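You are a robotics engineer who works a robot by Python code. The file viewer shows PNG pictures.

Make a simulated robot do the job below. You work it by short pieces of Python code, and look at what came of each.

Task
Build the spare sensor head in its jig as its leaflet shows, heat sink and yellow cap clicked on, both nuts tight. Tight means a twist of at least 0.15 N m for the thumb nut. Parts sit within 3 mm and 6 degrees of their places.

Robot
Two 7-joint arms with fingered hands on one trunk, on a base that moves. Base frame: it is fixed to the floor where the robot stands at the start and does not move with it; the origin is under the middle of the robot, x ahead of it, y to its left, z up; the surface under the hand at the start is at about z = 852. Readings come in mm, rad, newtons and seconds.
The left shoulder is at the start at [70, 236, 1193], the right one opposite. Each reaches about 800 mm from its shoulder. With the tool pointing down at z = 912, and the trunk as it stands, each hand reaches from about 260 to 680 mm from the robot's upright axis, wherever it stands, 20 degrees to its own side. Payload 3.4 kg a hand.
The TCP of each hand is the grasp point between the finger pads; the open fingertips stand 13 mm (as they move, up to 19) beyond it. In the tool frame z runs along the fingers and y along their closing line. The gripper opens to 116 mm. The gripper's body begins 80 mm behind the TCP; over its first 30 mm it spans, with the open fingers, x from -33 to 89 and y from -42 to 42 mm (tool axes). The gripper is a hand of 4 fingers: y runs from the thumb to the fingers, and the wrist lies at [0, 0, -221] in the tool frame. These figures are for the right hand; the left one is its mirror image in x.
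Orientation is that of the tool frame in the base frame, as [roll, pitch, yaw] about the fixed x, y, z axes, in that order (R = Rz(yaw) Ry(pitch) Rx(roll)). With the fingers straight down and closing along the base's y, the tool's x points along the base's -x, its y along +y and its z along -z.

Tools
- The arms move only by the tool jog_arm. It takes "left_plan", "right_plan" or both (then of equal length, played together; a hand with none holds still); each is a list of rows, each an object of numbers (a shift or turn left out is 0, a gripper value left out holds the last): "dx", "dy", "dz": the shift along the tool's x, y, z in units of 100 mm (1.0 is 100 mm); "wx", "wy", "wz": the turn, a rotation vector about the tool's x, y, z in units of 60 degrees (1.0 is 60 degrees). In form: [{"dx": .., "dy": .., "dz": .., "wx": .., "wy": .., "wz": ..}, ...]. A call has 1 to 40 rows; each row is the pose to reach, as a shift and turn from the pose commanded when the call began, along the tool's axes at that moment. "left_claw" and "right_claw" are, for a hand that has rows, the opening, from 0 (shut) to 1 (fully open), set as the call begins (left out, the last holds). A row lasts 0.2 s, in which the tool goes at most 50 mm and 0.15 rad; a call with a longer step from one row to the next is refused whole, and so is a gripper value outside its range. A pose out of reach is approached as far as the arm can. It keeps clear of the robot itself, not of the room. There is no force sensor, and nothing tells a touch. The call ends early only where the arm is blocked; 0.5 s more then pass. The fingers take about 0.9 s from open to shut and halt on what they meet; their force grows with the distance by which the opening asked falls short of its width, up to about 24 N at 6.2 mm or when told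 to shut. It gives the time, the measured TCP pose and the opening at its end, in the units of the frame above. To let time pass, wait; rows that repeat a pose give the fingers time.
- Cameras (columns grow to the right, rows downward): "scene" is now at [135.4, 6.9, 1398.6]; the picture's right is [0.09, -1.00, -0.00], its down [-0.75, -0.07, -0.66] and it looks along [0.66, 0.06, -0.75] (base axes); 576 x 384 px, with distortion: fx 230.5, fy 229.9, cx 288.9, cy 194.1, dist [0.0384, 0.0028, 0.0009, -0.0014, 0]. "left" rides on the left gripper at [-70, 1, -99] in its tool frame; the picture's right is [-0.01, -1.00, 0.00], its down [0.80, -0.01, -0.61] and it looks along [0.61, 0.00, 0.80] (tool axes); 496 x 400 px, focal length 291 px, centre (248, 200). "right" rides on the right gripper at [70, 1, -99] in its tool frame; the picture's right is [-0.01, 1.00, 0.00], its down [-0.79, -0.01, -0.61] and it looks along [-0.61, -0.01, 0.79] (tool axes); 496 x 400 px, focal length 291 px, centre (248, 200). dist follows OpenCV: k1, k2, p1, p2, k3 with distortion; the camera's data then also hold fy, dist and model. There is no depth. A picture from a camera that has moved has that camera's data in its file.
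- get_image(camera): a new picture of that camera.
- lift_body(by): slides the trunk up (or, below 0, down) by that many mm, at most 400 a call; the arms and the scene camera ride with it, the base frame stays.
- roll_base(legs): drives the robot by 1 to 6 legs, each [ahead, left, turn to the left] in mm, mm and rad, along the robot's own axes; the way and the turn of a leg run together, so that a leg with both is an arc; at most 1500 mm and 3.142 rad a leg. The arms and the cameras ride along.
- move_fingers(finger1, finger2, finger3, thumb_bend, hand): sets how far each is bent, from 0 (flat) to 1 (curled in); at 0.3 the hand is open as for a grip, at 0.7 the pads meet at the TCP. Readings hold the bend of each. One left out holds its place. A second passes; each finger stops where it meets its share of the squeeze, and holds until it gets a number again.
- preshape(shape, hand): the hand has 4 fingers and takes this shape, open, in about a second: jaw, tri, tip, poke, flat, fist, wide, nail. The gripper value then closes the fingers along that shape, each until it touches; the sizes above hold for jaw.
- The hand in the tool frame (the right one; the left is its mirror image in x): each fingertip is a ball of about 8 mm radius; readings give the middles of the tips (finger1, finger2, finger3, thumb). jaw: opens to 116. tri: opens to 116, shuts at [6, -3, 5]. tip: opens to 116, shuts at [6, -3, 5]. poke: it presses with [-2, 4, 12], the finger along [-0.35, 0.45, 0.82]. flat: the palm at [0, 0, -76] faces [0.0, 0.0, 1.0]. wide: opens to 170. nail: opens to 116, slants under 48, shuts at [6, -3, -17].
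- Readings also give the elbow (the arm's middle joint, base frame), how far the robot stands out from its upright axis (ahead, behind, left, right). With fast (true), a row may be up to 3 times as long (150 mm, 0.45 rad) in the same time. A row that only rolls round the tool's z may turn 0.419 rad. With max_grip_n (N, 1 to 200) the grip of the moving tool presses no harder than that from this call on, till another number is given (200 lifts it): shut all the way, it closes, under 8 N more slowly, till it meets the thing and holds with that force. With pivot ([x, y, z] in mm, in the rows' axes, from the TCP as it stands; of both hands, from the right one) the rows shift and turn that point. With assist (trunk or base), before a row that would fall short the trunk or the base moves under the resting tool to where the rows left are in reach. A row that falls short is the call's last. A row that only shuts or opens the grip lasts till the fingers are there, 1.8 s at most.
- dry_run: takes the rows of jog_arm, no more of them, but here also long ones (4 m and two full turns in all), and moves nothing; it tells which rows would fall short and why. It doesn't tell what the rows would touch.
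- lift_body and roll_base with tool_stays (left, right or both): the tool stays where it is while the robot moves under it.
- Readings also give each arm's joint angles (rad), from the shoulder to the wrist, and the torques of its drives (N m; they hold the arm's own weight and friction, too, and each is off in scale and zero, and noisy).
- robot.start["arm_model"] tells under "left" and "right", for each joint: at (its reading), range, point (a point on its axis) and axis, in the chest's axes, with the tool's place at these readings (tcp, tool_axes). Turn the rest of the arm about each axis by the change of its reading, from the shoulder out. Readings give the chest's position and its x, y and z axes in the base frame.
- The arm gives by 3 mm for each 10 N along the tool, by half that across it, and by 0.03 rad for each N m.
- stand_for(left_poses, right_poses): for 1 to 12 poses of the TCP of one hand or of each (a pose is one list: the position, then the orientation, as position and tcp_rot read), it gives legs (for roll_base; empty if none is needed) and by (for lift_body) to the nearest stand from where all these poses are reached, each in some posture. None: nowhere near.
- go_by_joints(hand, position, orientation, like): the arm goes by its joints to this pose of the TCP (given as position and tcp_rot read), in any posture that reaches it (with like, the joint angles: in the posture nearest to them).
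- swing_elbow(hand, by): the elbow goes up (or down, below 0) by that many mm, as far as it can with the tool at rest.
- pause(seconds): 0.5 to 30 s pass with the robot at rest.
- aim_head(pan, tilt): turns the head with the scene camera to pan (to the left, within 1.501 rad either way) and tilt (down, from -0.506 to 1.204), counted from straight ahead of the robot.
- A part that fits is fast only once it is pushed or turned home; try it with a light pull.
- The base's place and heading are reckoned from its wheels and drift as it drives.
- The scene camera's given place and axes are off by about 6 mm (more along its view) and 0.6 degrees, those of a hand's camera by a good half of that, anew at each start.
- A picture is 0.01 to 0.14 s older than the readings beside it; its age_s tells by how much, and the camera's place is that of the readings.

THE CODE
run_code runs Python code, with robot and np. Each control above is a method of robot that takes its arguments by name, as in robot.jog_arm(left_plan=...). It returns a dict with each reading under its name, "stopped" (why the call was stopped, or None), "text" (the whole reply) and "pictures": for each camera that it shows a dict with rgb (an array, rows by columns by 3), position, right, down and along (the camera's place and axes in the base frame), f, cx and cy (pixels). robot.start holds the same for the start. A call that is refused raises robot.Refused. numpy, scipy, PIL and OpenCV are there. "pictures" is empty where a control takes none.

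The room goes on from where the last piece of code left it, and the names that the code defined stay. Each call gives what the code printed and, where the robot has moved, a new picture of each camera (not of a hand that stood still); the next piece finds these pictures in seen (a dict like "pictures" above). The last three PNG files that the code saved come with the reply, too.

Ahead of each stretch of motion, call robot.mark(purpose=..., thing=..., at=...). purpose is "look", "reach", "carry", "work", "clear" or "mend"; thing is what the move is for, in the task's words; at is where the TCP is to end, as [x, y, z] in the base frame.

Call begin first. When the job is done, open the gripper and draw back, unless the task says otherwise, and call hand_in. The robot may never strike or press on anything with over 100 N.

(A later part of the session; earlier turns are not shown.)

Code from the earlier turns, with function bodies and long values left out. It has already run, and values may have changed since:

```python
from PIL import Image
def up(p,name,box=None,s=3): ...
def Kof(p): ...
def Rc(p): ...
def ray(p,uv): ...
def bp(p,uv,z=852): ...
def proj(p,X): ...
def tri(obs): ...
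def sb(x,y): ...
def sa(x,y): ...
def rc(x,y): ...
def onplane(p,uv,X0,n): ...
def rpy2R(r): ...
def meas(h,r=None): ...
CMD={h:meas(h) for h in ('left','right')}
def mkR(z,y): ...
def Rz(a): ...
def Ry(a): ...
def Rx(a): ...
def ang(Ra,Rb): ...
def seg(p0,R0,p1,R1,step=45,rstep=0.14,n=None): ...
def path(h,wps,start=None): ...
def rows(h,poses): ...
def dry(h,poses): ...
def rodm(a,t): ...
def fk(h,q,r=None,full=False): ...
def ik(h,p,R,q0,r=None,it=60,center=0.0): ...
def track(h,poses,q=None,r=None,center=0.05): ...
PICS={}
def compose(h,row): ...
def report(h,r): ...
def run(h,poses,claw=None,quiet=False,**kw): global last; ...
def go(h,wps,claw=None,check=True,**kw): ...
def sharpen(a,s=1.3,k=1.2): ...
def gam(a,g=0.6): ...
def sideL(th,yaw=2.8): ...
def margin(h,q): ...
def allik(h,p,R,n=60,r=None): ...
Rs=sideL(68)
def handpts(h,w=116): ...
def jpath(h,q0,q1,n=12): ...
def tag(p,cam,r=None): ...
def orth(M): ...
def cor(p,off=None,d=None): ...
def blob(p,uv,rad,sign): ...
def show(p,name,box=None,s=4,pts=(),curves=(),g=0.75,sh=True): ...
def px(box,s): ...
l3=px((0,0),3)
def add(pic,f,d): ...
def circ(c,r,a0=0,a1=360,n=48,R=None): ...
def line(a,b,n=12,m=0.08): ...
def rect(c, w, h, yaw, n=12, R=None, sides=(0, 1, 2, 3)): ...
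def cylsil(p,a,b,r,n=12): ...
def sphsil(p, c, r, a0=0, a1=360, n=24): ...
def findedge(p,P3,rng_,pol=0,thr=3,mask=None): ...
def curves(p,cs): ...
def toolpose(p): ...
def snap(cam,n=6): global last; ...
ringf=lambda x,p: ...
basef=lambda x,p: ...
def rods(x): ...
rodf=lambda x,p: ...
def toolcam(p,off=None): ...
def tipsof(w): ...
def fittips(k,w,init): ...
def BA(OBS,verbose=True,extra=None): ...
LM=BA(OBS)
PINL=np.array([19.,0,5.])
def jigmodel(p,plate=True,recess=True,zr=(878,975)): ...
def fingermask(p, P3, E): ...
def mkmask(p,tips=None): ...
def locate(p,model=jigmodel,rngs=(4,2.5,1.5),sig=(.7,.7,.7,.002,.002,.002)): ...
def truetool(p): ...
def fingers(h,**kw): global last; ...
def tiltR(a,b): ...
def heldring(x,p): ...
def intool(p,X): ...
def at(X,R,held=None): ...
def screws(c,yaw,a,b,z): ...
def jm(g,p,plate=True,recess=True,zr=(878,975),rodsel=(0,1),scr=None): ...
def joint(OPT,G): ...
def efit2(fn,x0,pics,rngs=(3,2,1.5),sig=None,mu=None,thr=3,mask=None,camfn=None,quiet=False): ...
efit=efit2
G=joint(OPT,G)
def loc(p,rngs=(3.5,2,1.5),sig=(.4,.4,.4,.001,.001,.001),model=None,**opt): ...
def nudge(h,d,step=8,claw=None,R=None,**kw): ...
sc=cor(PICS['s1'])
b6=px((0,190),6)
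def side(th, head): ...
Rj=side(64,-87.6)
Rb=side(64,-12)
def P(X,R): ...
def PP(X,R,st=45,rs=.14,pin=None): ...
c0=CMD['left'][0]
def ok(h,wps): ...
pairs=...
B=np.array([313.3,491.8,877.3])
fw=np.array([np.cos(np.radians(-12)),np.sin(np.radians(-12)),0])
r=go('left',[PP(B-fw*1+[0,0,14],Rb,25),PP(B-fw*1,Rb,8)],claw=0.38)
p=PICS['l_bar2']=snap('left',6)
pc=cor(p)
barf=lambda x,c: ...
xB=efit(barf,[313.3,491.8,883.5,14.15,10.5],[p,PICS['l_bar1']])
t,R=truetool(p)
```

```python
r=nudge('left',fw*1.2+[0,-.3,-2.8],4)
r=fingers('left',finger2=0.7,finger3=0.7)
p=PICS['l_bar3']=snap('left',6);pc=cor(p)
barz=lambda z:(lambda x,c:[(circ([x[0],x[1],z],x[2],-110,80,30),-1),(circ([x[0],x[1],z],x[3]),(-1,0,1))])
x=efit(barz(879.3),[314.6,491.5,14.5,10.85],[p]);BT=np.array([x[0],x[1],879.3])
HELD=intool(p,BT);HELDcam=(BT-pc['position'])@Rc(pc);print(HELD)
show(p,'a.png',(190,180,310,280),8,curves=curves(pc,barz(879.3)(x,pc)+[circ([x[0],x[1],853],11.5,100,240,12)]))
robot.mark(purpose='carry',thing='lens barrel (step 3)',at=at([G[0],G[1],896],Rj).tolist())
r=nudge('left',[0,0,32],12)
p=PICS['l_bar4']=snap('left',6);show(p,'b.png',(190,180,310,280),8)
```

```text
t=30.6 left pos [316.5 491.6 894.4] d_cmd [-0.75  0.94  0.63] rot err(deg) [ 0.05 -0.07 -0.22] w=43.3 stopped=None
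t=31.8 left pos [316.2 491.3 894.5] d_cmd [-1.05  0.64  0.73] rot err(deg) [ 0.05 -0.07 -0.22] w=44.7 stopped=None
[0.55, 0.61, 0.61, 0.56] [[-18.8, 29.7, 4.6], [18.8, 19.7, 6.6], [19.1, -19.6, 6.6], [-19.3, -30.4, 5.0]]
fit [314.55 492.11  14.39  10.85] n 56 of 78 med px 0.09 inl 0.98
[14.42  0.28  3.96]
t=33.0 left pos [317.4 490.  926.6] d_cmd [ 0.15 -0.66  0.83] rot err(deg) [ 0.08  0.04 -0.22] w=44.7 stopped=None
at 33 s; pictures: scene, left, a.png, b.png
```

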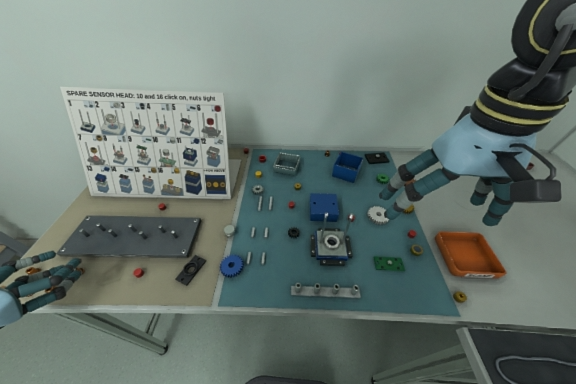

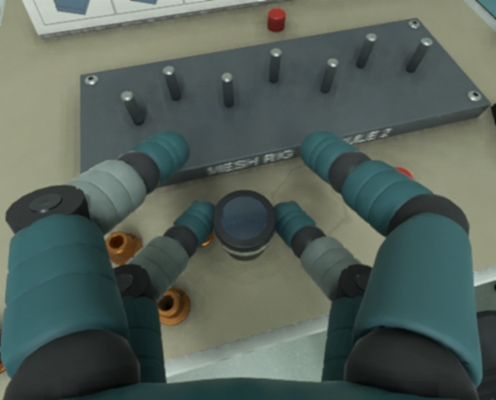

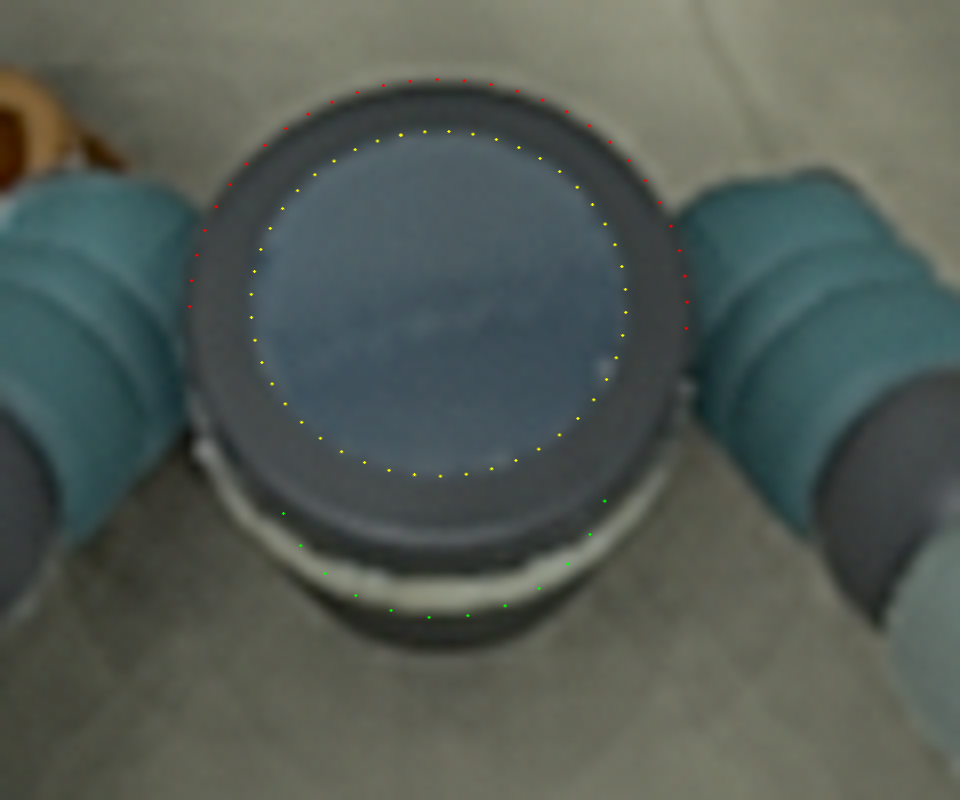

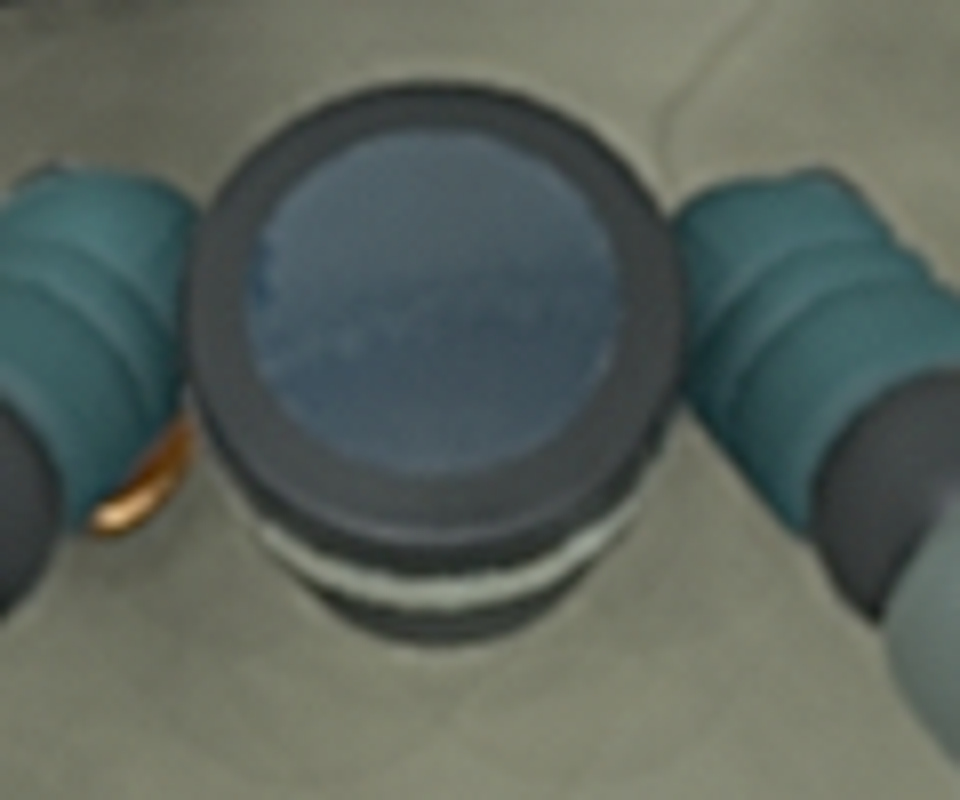

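```python
p=PICS['l_bar3'];pc=cor(p)
x=efit(barz(883.2),[313.1,492.4,13.95,10.5],[p]);BT=np.array([x[0],x[1],883.2])
xs=efit(lambda y,c:[(circ([x[0],x[1],853],y[0],140,196,16),-1)],[11.8],[p])
HELD=intool(p,BT);HELDcam=(BT-pc['position'])@Rc(pc);print(HELD)
C=G[:2]
def H(X,R,st=45,rs=.14): return (at(X,R),R,st,rs)
Rj=side(64,G[2]-90)
tail=[H([446,-10,1040],Rj),H([445,-62,1046],Rj,25),H([*C,1043],Rj,10),H([*C,1030],Rj,10),H([*C,935],Rj,24),H([*C,919],Rj,8)]
for via in([H([480,330,965],side(64,-20))],[H([450,330,965],side(64,-25))],[H([470,400,940],side(64,-12)),H([520,200,960],side(64,-40))]):
    s=ok('left',via+tail);print(s)
    if s=='OK': break
r=go('left',via+tail)
print(r['left_joint angles'],r['left_bend'])
p=PICS['l_bar5']=snap('left',6);pr=PICS['r_bar5']=snap('right',6)
pc=loc(p,recess=False,rodsel=(0,),scr=['s_ln','s_lf','s_nr','s_fr','s_nl','s_fl'])
X=pc['position']+Rc(pc)@HELDcam;print('top',X,'err',X[:2]-G[:2])
prc=loc(pr,recess=False,plate=False,rodsel=(1,),scr=['s_nr','s_nl','s_rn','s_rf'])
mod=lambda X:[circ(X,13.9),circ(X,10.5),circ(X-[0,0,30.2],11.8)]
show(p,'a.png',(150,140,350,330),6,curves=curves(pc,mod(X)+ringf([G[0],G[1],882,18.5,12.2],pc)))
show(pr,'b.png',(280,50,440,190),8,curves=curves(prc,mod(X)+ringf([G[0],G[1],882,18.5,12.2],pc)))
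```

```text
fit [312.88 492.43  13.94  10.51] n 56 of 78 med px 0.09 inl 0.98
fit [12.28] n 16 of 16 med px 0.06 inl 1.0
[11.65  0.25  0.73]
OK
t=40.0 left pos [445.9 -82.3 929.9] d_cmd [1.19 0.04 0.11] rot err(deg) [ 0.   -0.09  0.11] w=44.8 stopped=None
[0.752, 0.557, -1.094, 1.744, 1.655, -0.74, 0.712] [0.55, 0.61, 0.62, 0.56]
fit [-1.11 -1.04  0.05 -0.    0.   -0.  ] n 93 of 174 med px 0.24 inl 0.78
 delta [-1.11 -1.04  0.05] [-0.06  0.05 -0.03]
top [443.95 -78.33 919.92] err [-0.83 -0.44]
fit [ 0.93  0.1   0.42  0.   -0.   -0.  ] n 80 of 84 med px 0.12 inl 0.99
 delta [0.93 0.1  0.42] [ 0.04 -0.14 -0.03]
at 40 s; pictures: scene, left, a.png, b.png
```

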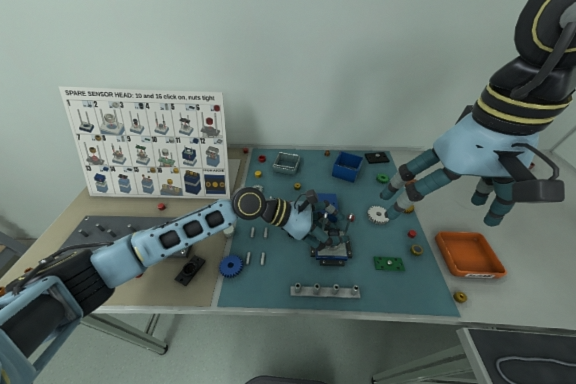

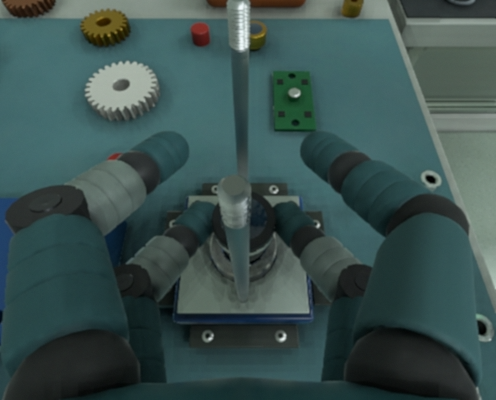

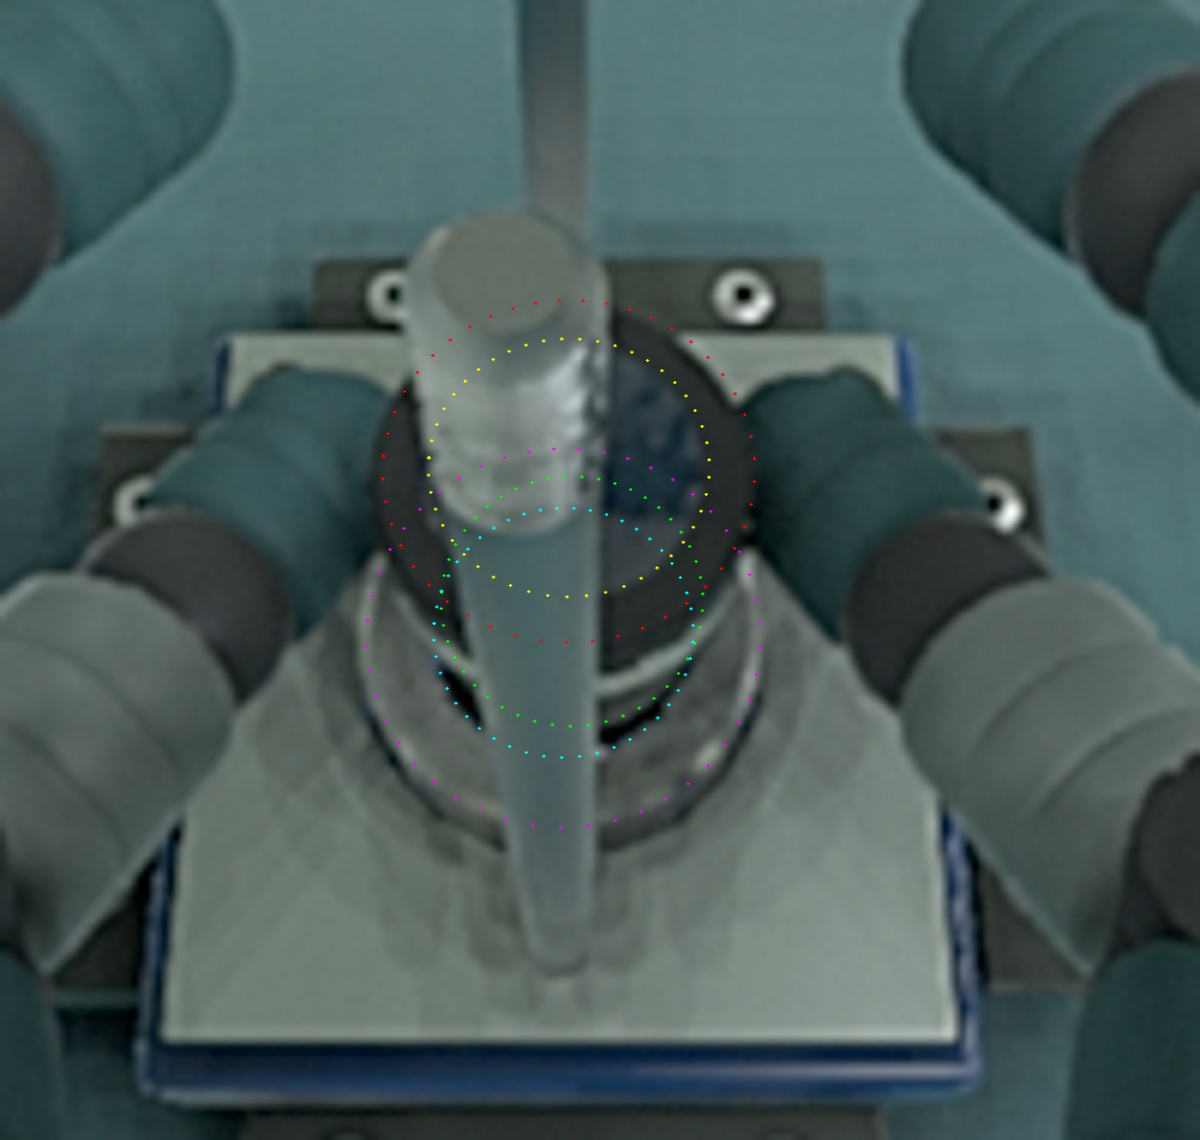

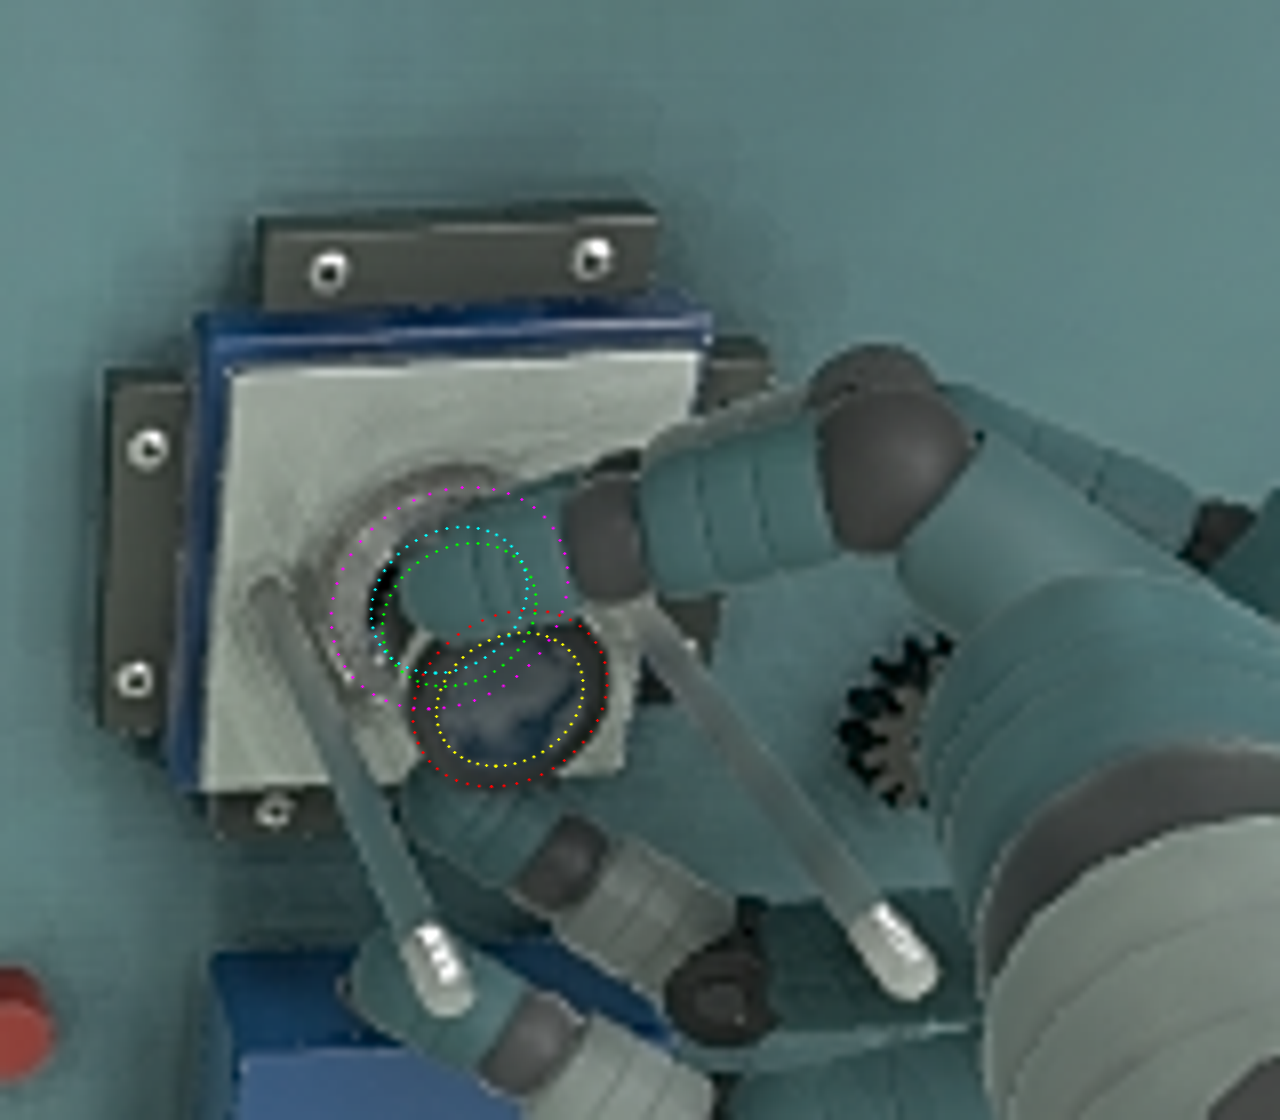

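```python
BOPT=dict(recess=False,rodsel=(0,),scr=['s_ln','s_lf','s_nr','s_fr','s_nl','s_fl'])
r=nudge('left',[.3,-.2,-11],3)
p=PICS['l_bar6']=snap('left',6);pc=loc(p,**BOPT)
X=pc['position']+Rc(pc)@HELDcam;print('top',X,'err',X[:2]-G[:2])
show(p,'a.png',(190,180,310,300),8,curves=curves(pc,mod(X)))
```

```text
t=41.4 left pos [445.2 -81.7 920.3] d_cmd [0.19 0.84 1.51] rot err(deg) [ 0.   -0.09  0.11] w=44.8 stopped=None
fit [-0.45  0.09  0.67 -0.   -0.    0.  ] n 111 of 174 med px 0.23 inl 0.8
 delta [-0.45  0.09  0.67] [-0.01 -0.    0.05]
top [444.   -77.94 910.02] err [-0.78 -0.06]
at 41 s; pictures: scene, left, a.png
```

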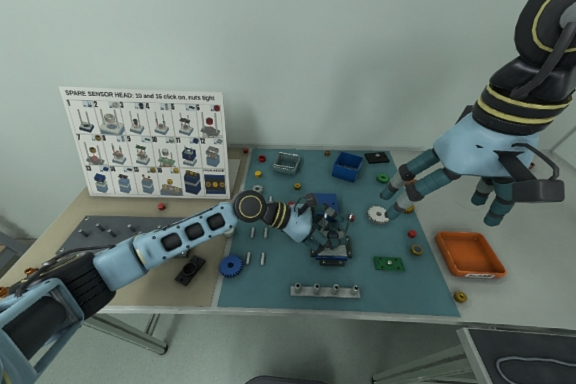

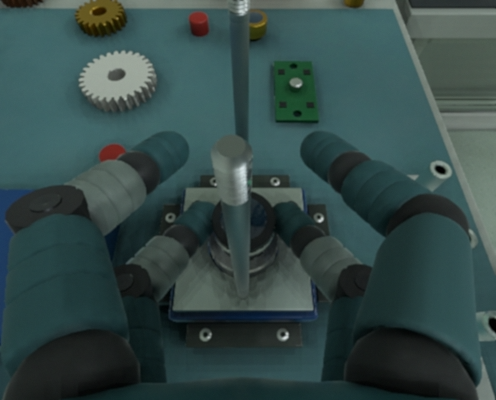

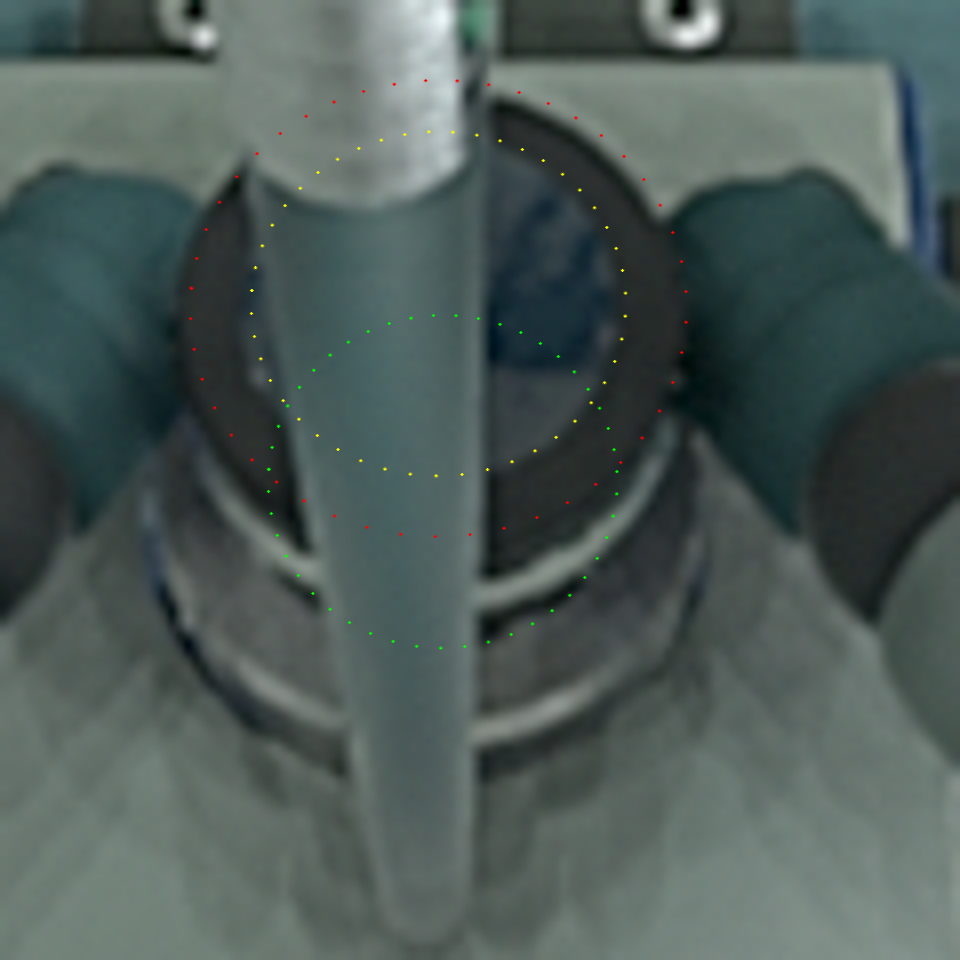

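```python
r=nudge('left',[.2,-.2,-10.5],3.5)
p=PICS['l_bar7']=snap('left',6);pc=loc(p,**BOPT)
X=pc['position']+Rc(pc)@HELDcam;print('top',X,'err',X[:2]-G[:2])
show(p,'a.png',(190,180,310,300),7,curves=curves(pc,mod(X)))
robot.mark(purpose='clear',thing='lens barrel (step 3)',at=(CMD['left'][0]+[0,60,40]).tolist())
r=fingers('left',finger2=0.54,finger3=0.54)
p=PICS['l_bar8']=snap('left',6);pc=loc(p,**BOPT)
pr=PICS['r_bar8']=snap('right',6);prc=loc(pr,recess=False,plate=False,rodsel=(1,),scr=['s_nr','s_nl','s_rn','s_rf'])
show(p,'b.png',(190,180,310,300),7,curves=curves(pc,mod(X)))
show(pr,'c.png',(300,80,400,170),9,curves=curves(prc,mod(X)))
```

```text
t=42.6 left pos [443.9 -81.9 911.5] d_cmd [-1.31  0.84  3.21] rot err(deg) [-0.17 -0.15  0.1 ] w=44.8 stopped=None
fit [-1.1  -0.61  0.97 -0.    0.    0.  ] n 119 of 174 med px 0.25 inl 0.77
 delta [-1.1  -0.61  0.97] [-0.04  0.01  0.01]
top [444.2  -78.57 899.73] err [-0.58 -0.69]
t=44.1 left pos [444.8 -83.3 909.5] d_cmd [-0.41 -0.56  1.21] rot err(deg) [-0.17 -0.1   0.11] w=44.8 stopped=None
[0.55, 0.54, 0.54, 0.56] [[-18.8, 29.7, 4.6], [18.9, 31.1, 4.3], [18.9, -30.7, 4.7], [-19.3, -30.4, 5.0]]
fit [-0.24 -0.14 -0.1   0.   -0.   -0.  ] n 120 of 174 med px 0.25 inl 0.68
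 delta [-0.24 -0.14 -0.1 ] [ 0.04 -0.01 -0.01]
fit [ 0.91  0.15  0.41  0.   -0.   -0.  ] n 82 of 84 med px 0.14 inl 0.95
 delta [0.91 0.15 0.41] [ 0.05 -0.13 -0.03]
at 44 s; pictures: scene, left, a.png, b.png, c.png
```

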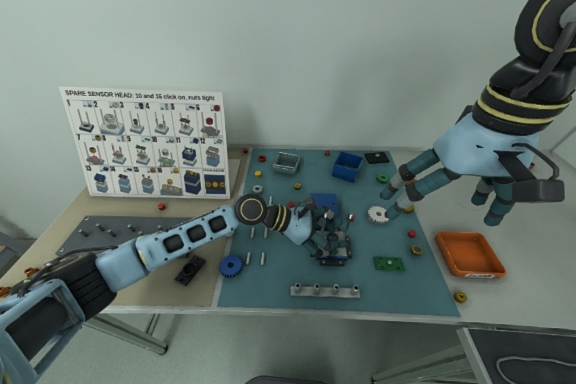

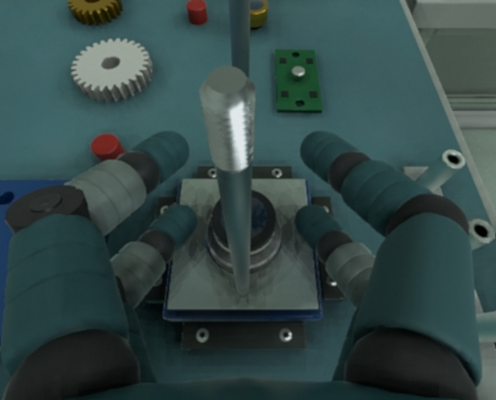

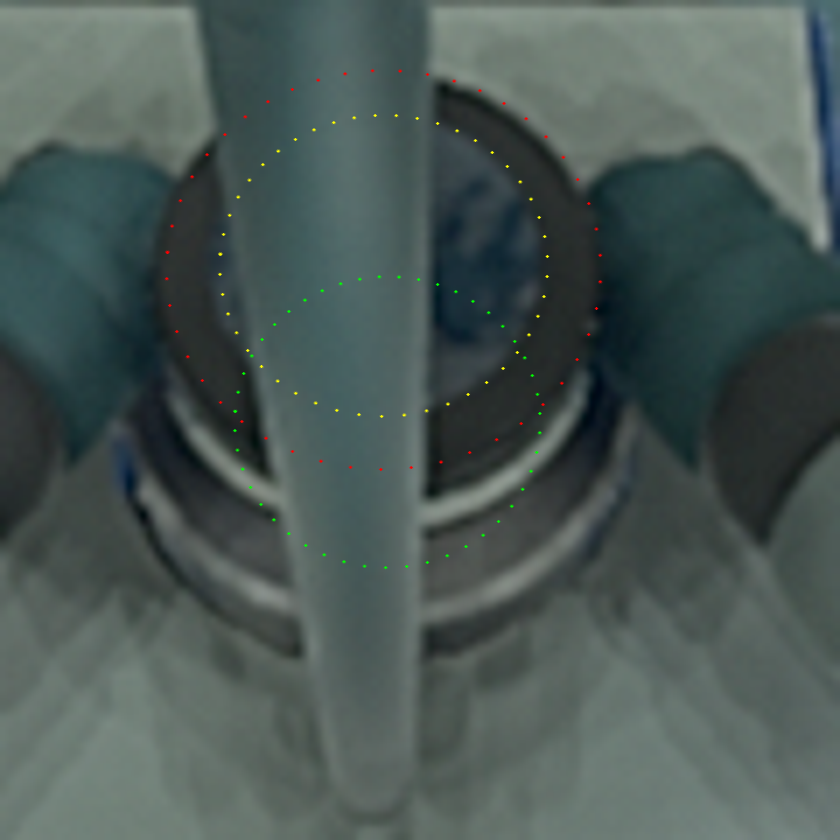

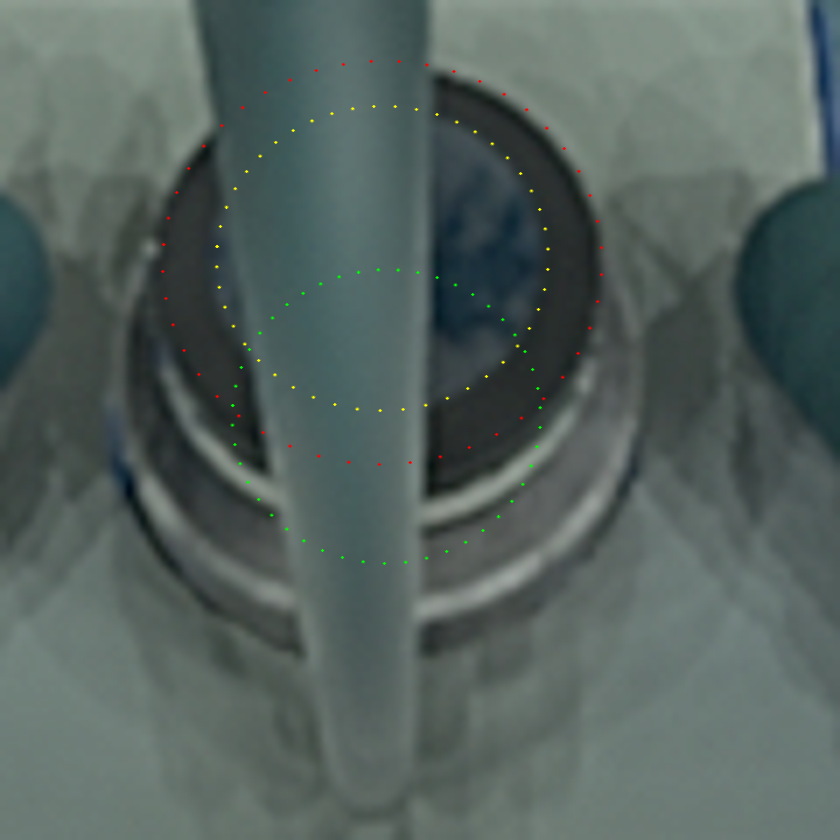

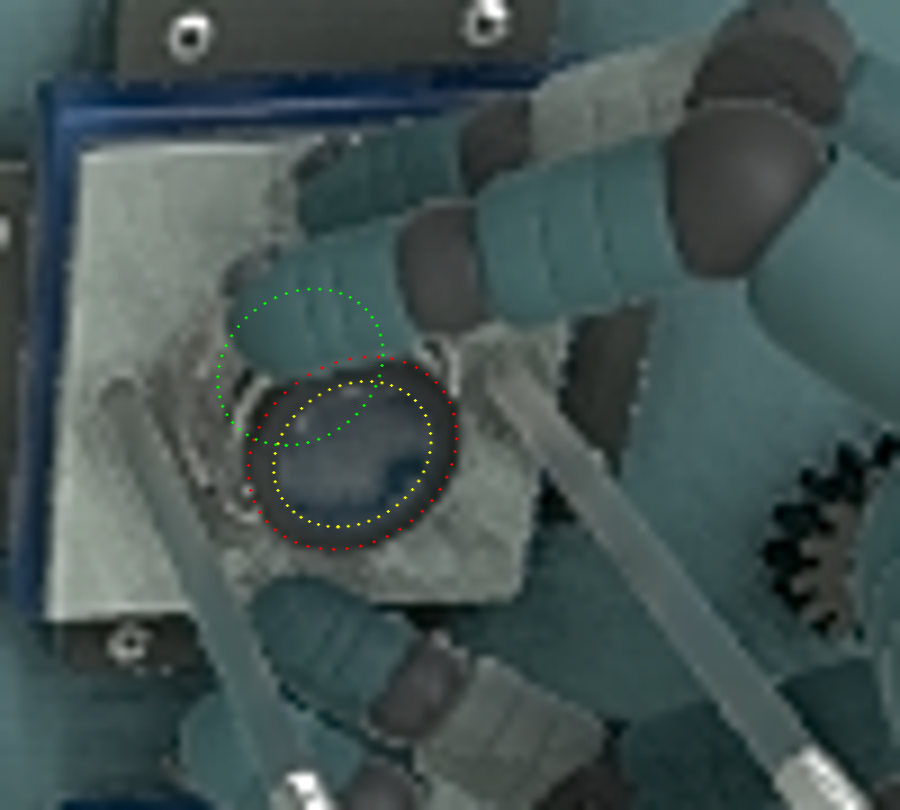

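```python
rq=rods([G[0],G[1],G[2],G[6]]);print(rq)
ob=[(cor(PICS['l_bar5']),px((150,140),6)(508,270)),(cor(PICS['l_bar8']),(226.5,80)),(cor(PICS['l_bar6']),(231,146))]
X,_=tri(ob);print(X,_)
tipf=lambda x,c:[(circ(x[:3],x[3],170,370,20),0)]+[(k,0) for k in cylsil(c,[x[0],x[1],x[2]-12],[x[0],x[1],x[2]-3],x[4],10)]+[(circ([x[0],x[1],x[5]],x[4],35,145,12),1)]
pl=[PICS[k] for k in('l_bar5','l_bar6','l_bar7','l_bar8')]
xt=efit(tipf,[*X,2.0,3.0,981.5],pl,(4,2.5,1.5))
ims=[show(q,None,(190,y0,270,y0+120),5,curves=curves(cor(q),tipf(xt,cor(q)))) for q,y0 in zip(pl,(150,110,60,55))]
Image.fromarray(np.hstack(ims)).save('a.png')
spf=lambda x,c:[(circ(x[:3],x[3],n=24),1),(circ(x[:3],x[4],n=24),-1)]
SP={}
for k,pl_ in(('sp1',['l_ring1','l_ring2','l_ring3','l_ring5','r0']),('sp2',['l_ring2','l_ring3','l_ring5','r0']),('sp3',['l_ring1','l_ring3','r0','L0']),('sp4',['r0','L0'])):
    SP[k]=efit(spf,[*(LM[k]+[.4,-.4,.4]),6.3,3.4],[PICS[n] for n in pl_])
pc=cor(PICS['l_ring3']);show(pc,'b.png',(320,0,460,200),6,curves=curves(pc,sum([spf(SP[k],pc) for k in SP],[])))
```

```text
[array([443.63, -50.34,   0.  ]), array([ 445.92, -105.42,    0.  ])]
[443.68 -50.31 997.62] [array([-0.3, -0.1]), array([-0.2, -0.1]), array([0.5, 0.2])]
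fit [443.82 -50.87 997.05   2.     3.   975.95] n 135 of 208 med px 0.25 inl 0.76
fit [ 331.34 -123.22  885.4     6.15    2.77] n 240 of 240 med px 0.23 inl 0.82
fit [329.82 -81.17 885.69   6.17   2.82] n 191 of 192 med px 0.3 inl 0.8
fit [328.02 -39.39 885.75   6.15   2.94] n 184 of 192 med px 0.29 inl 0.77
fit [326.43   2.17 886.49   5.98   3.51] n 95 of 96 med px 0.17 inl 0.76
at 44 s; pictures: a.png, b.png
```

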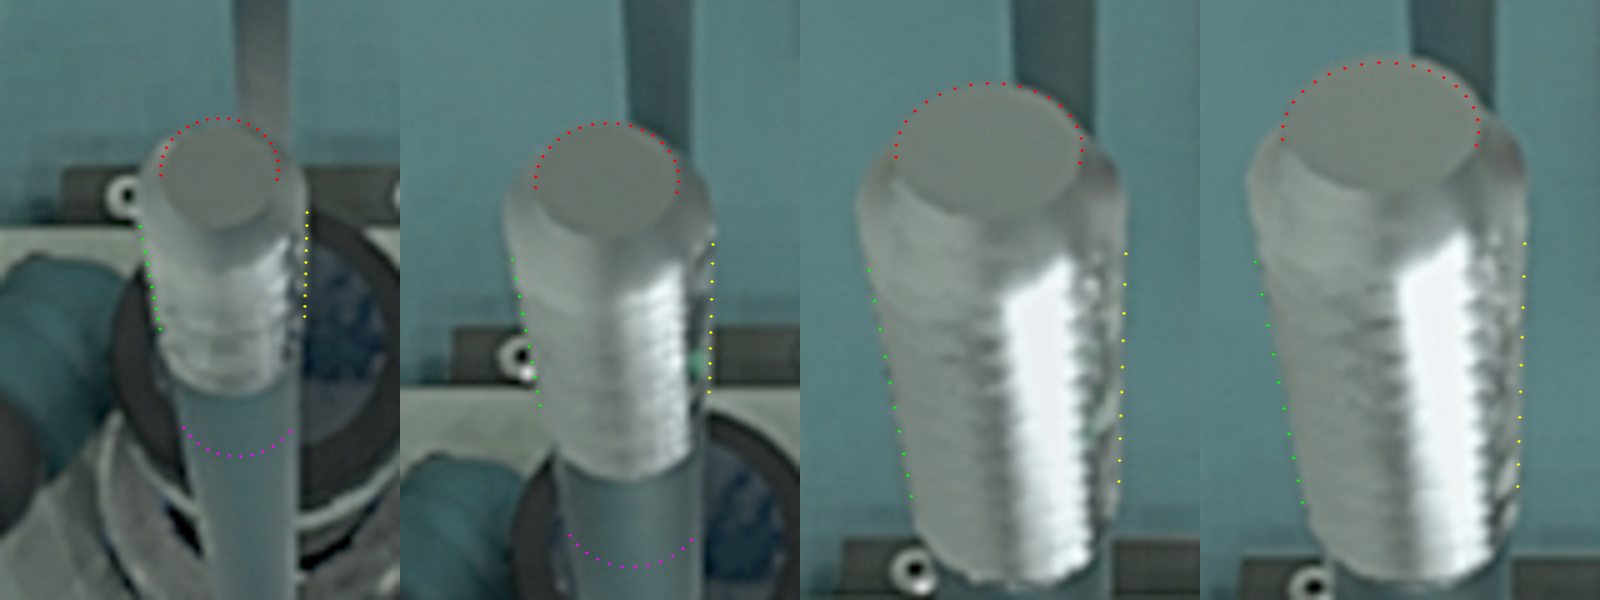

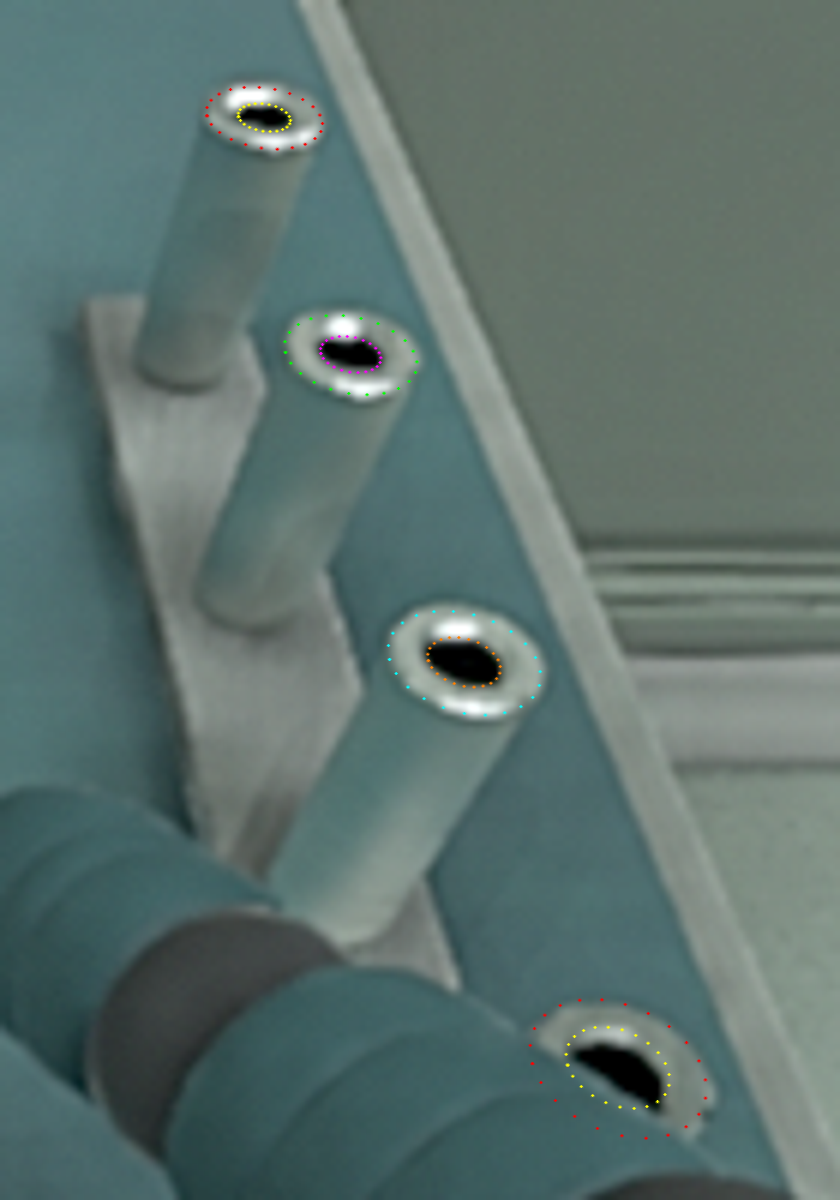

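```python
RODTOP=997.3
s4=np.array([326.4,2.3,879.]);fwj=Rz(G[2]-90)@np.array([1.,0,0])
c0=CMD['left'][0]
robot.mark(purpose='reach',thing='spacer (step 4)',at=(s4-Rj@PINL).tolist())
r=go('left',[(c0+[0,6,8],Rj,10),(c0+[-3,58,32],Rj,30),PP([400,8,930],Rj,40),PP([335,5,915],Rj,40),PP(s4-fwj*.8+[0,0,16],Rj,20)],claw=0.40)
print(r['left_joint angles'],r['left_elbow'])
p=PICS['l_sp1']=snap('left',6);pc=loc(p,recess=False,scr=['s_ln','s_nl','s_nr'])
t,R=truetool(p);print('pinch',t+R@PINL)
spz=lambda x,c:spf([x[0],x[1],885.7,x[2],x[3]],c)
x=efit(spz,[326.4,2.3,6.15,3.],[p])
show(p,'a.png',None,3,curves=curves(pc,spz(x,pc)+jm(G,pc)))
```

```text
t=47.3 left pos [326.8  -1.1 912.5] d_cmd [ 0.27 -0.37 -1.77] rot err(deg) [ 0.06 -0.09 -0.18] w=45.1 stopped=None
[0.476, 1.012, -1.082, 2.218, 1.662, -0.567, 0.653] [155.6, 454.2, 1054.7]
fit [-0.97  0.93  0.43 -0.   -0.   -0.  ] n 88 of 167 med px 0.18 inl 0.86
 delta [-0.97  0.93  0.43] [-0.01 -0.01 -0.01]
pinch [325.73   3.07 894.1 ]
fit [325.67   2.59   6.17   3.43] n 48 of 48 med px 0.17 inl 0.88
at 47 s; pictures: scene, left, a.png
```

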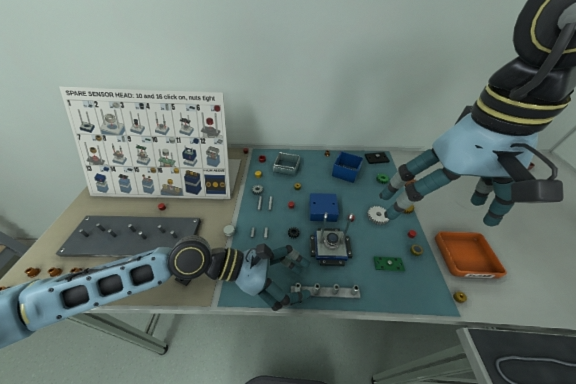

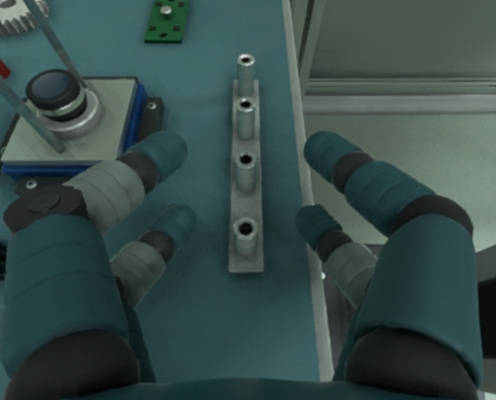

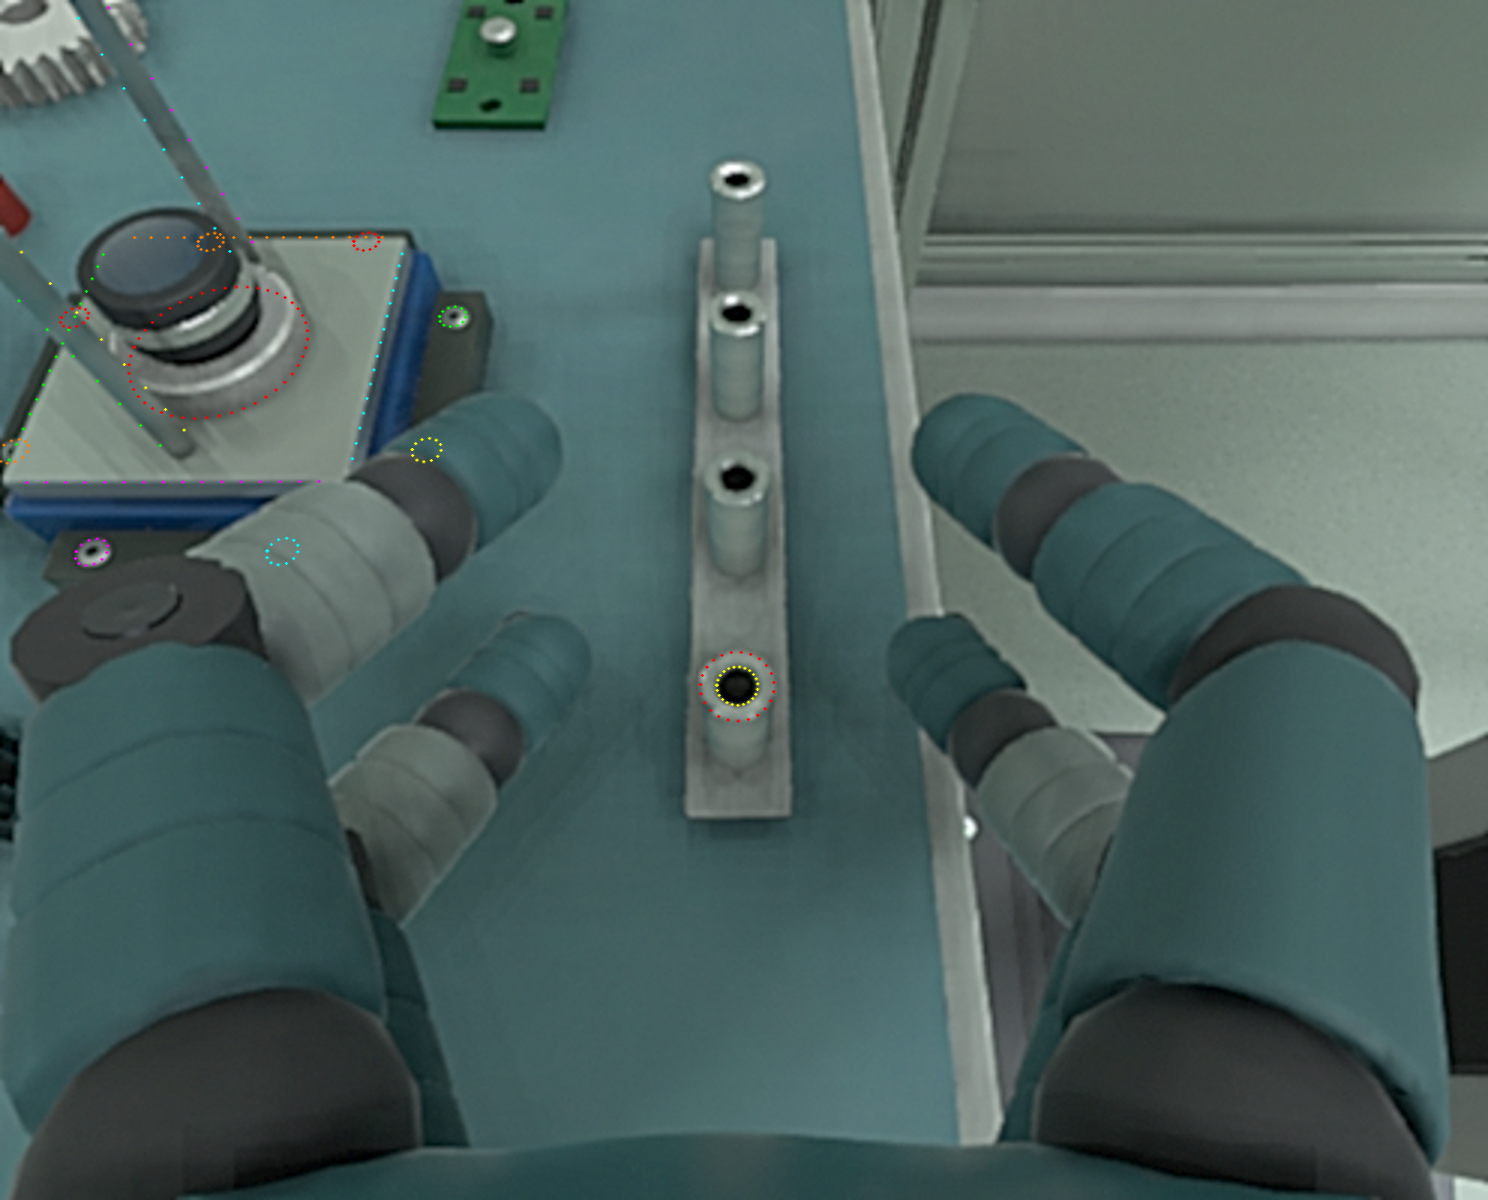

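```python
r=nudge('left',[0,.5,879.6-894.1],6)
r=fingers('left',finger2=0.7,finger3=0.7)
p=PICS['l_sp2']=snap('left',6);pc=loc(p,recess=False,scr=['s_ln','s_lf','s_nr'])
x=efit(spz,[325.7,2.6,6.15,3.4],[p],sig=[3,3,.2,.2]);ST=np.array([x[0],x[1],885.7])
HELD=intool(p,ST);HELDcam=(ST-pc['position'])@Rc(pc);print(HELD)
spm=lambda X:[circ(X,6.15,n=24),circ(X,3.4,n=16),circ(X-[0,0,30],6.1,30,150,10)]
show(p,'a.png',(205,190,285,270),10,curves=curves(pc,spm(ST)))
robot.mark(purpose='carry',thing='spacer (step 4)',at=at([*rq[0][:2],904],Rj).tolist())
r=nudge('left',[0,0,34],9)
p=PICS['l_sp3']=snap('left',6);pc=loc(p,recess=False,scr=['s_ln','s_lf','s_nr'])
X=pc['position']+Rc(pc)@HELDcam
show(p,'b.png',(205,190,285,270),10,curves=curves(pc,spm(X)))
```

```text
t=48.3 left pos [325.5  -0.8 902.2] d_cmd [-1.03 -0.57  2.43] rot err(deg) [ 0.01 -0.14 -0.08] w=45.1 stopped=None
t=49.7 left pos [325.5  -0.8 902.1] d_cmd [-1.03 -0.57  2.33] rot err(deg) [ 0.06 -0.14 -0.08] w=46.8 stopped=None
[0.54, 0.67, 0.67, 0.54] [[-18.6, 30.2, 4.7], [19.7, 11.9, 6.2], [18.9, -11.7, 5.9], [-19.1, -30.2, 5.3]]
fit [-0.19  0.98  0.78 -0.   -0.   -0.  ] n 86 of 167 med px 0.22 inl 0.78
 delta [-0.19  0.98  0.78] [-0.02 -0.07 -0.02]
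fit [325.19   3.08   5.97   3.46] n 48 of 48 med px 0.22 inl 0.79
[13.44 -0.05  2.58]
t=51.1 left pos [327.1   1.3 934.1] d_cmd [0.57 1.53 0.33] rot err(deg) [ 0.06 -0.14 -0.08] w=46.8 stopped=None
fit [-0.44  0.65 -0.15  0.    0.   -0.  ] n 87 of 167 med px 0.19 inl 0.82
 delta [-0.44  0.65 -0.15] [ 0.01  0.04 -0.04]
at 51 s; pictures: scene, left, a.png, b.png
```

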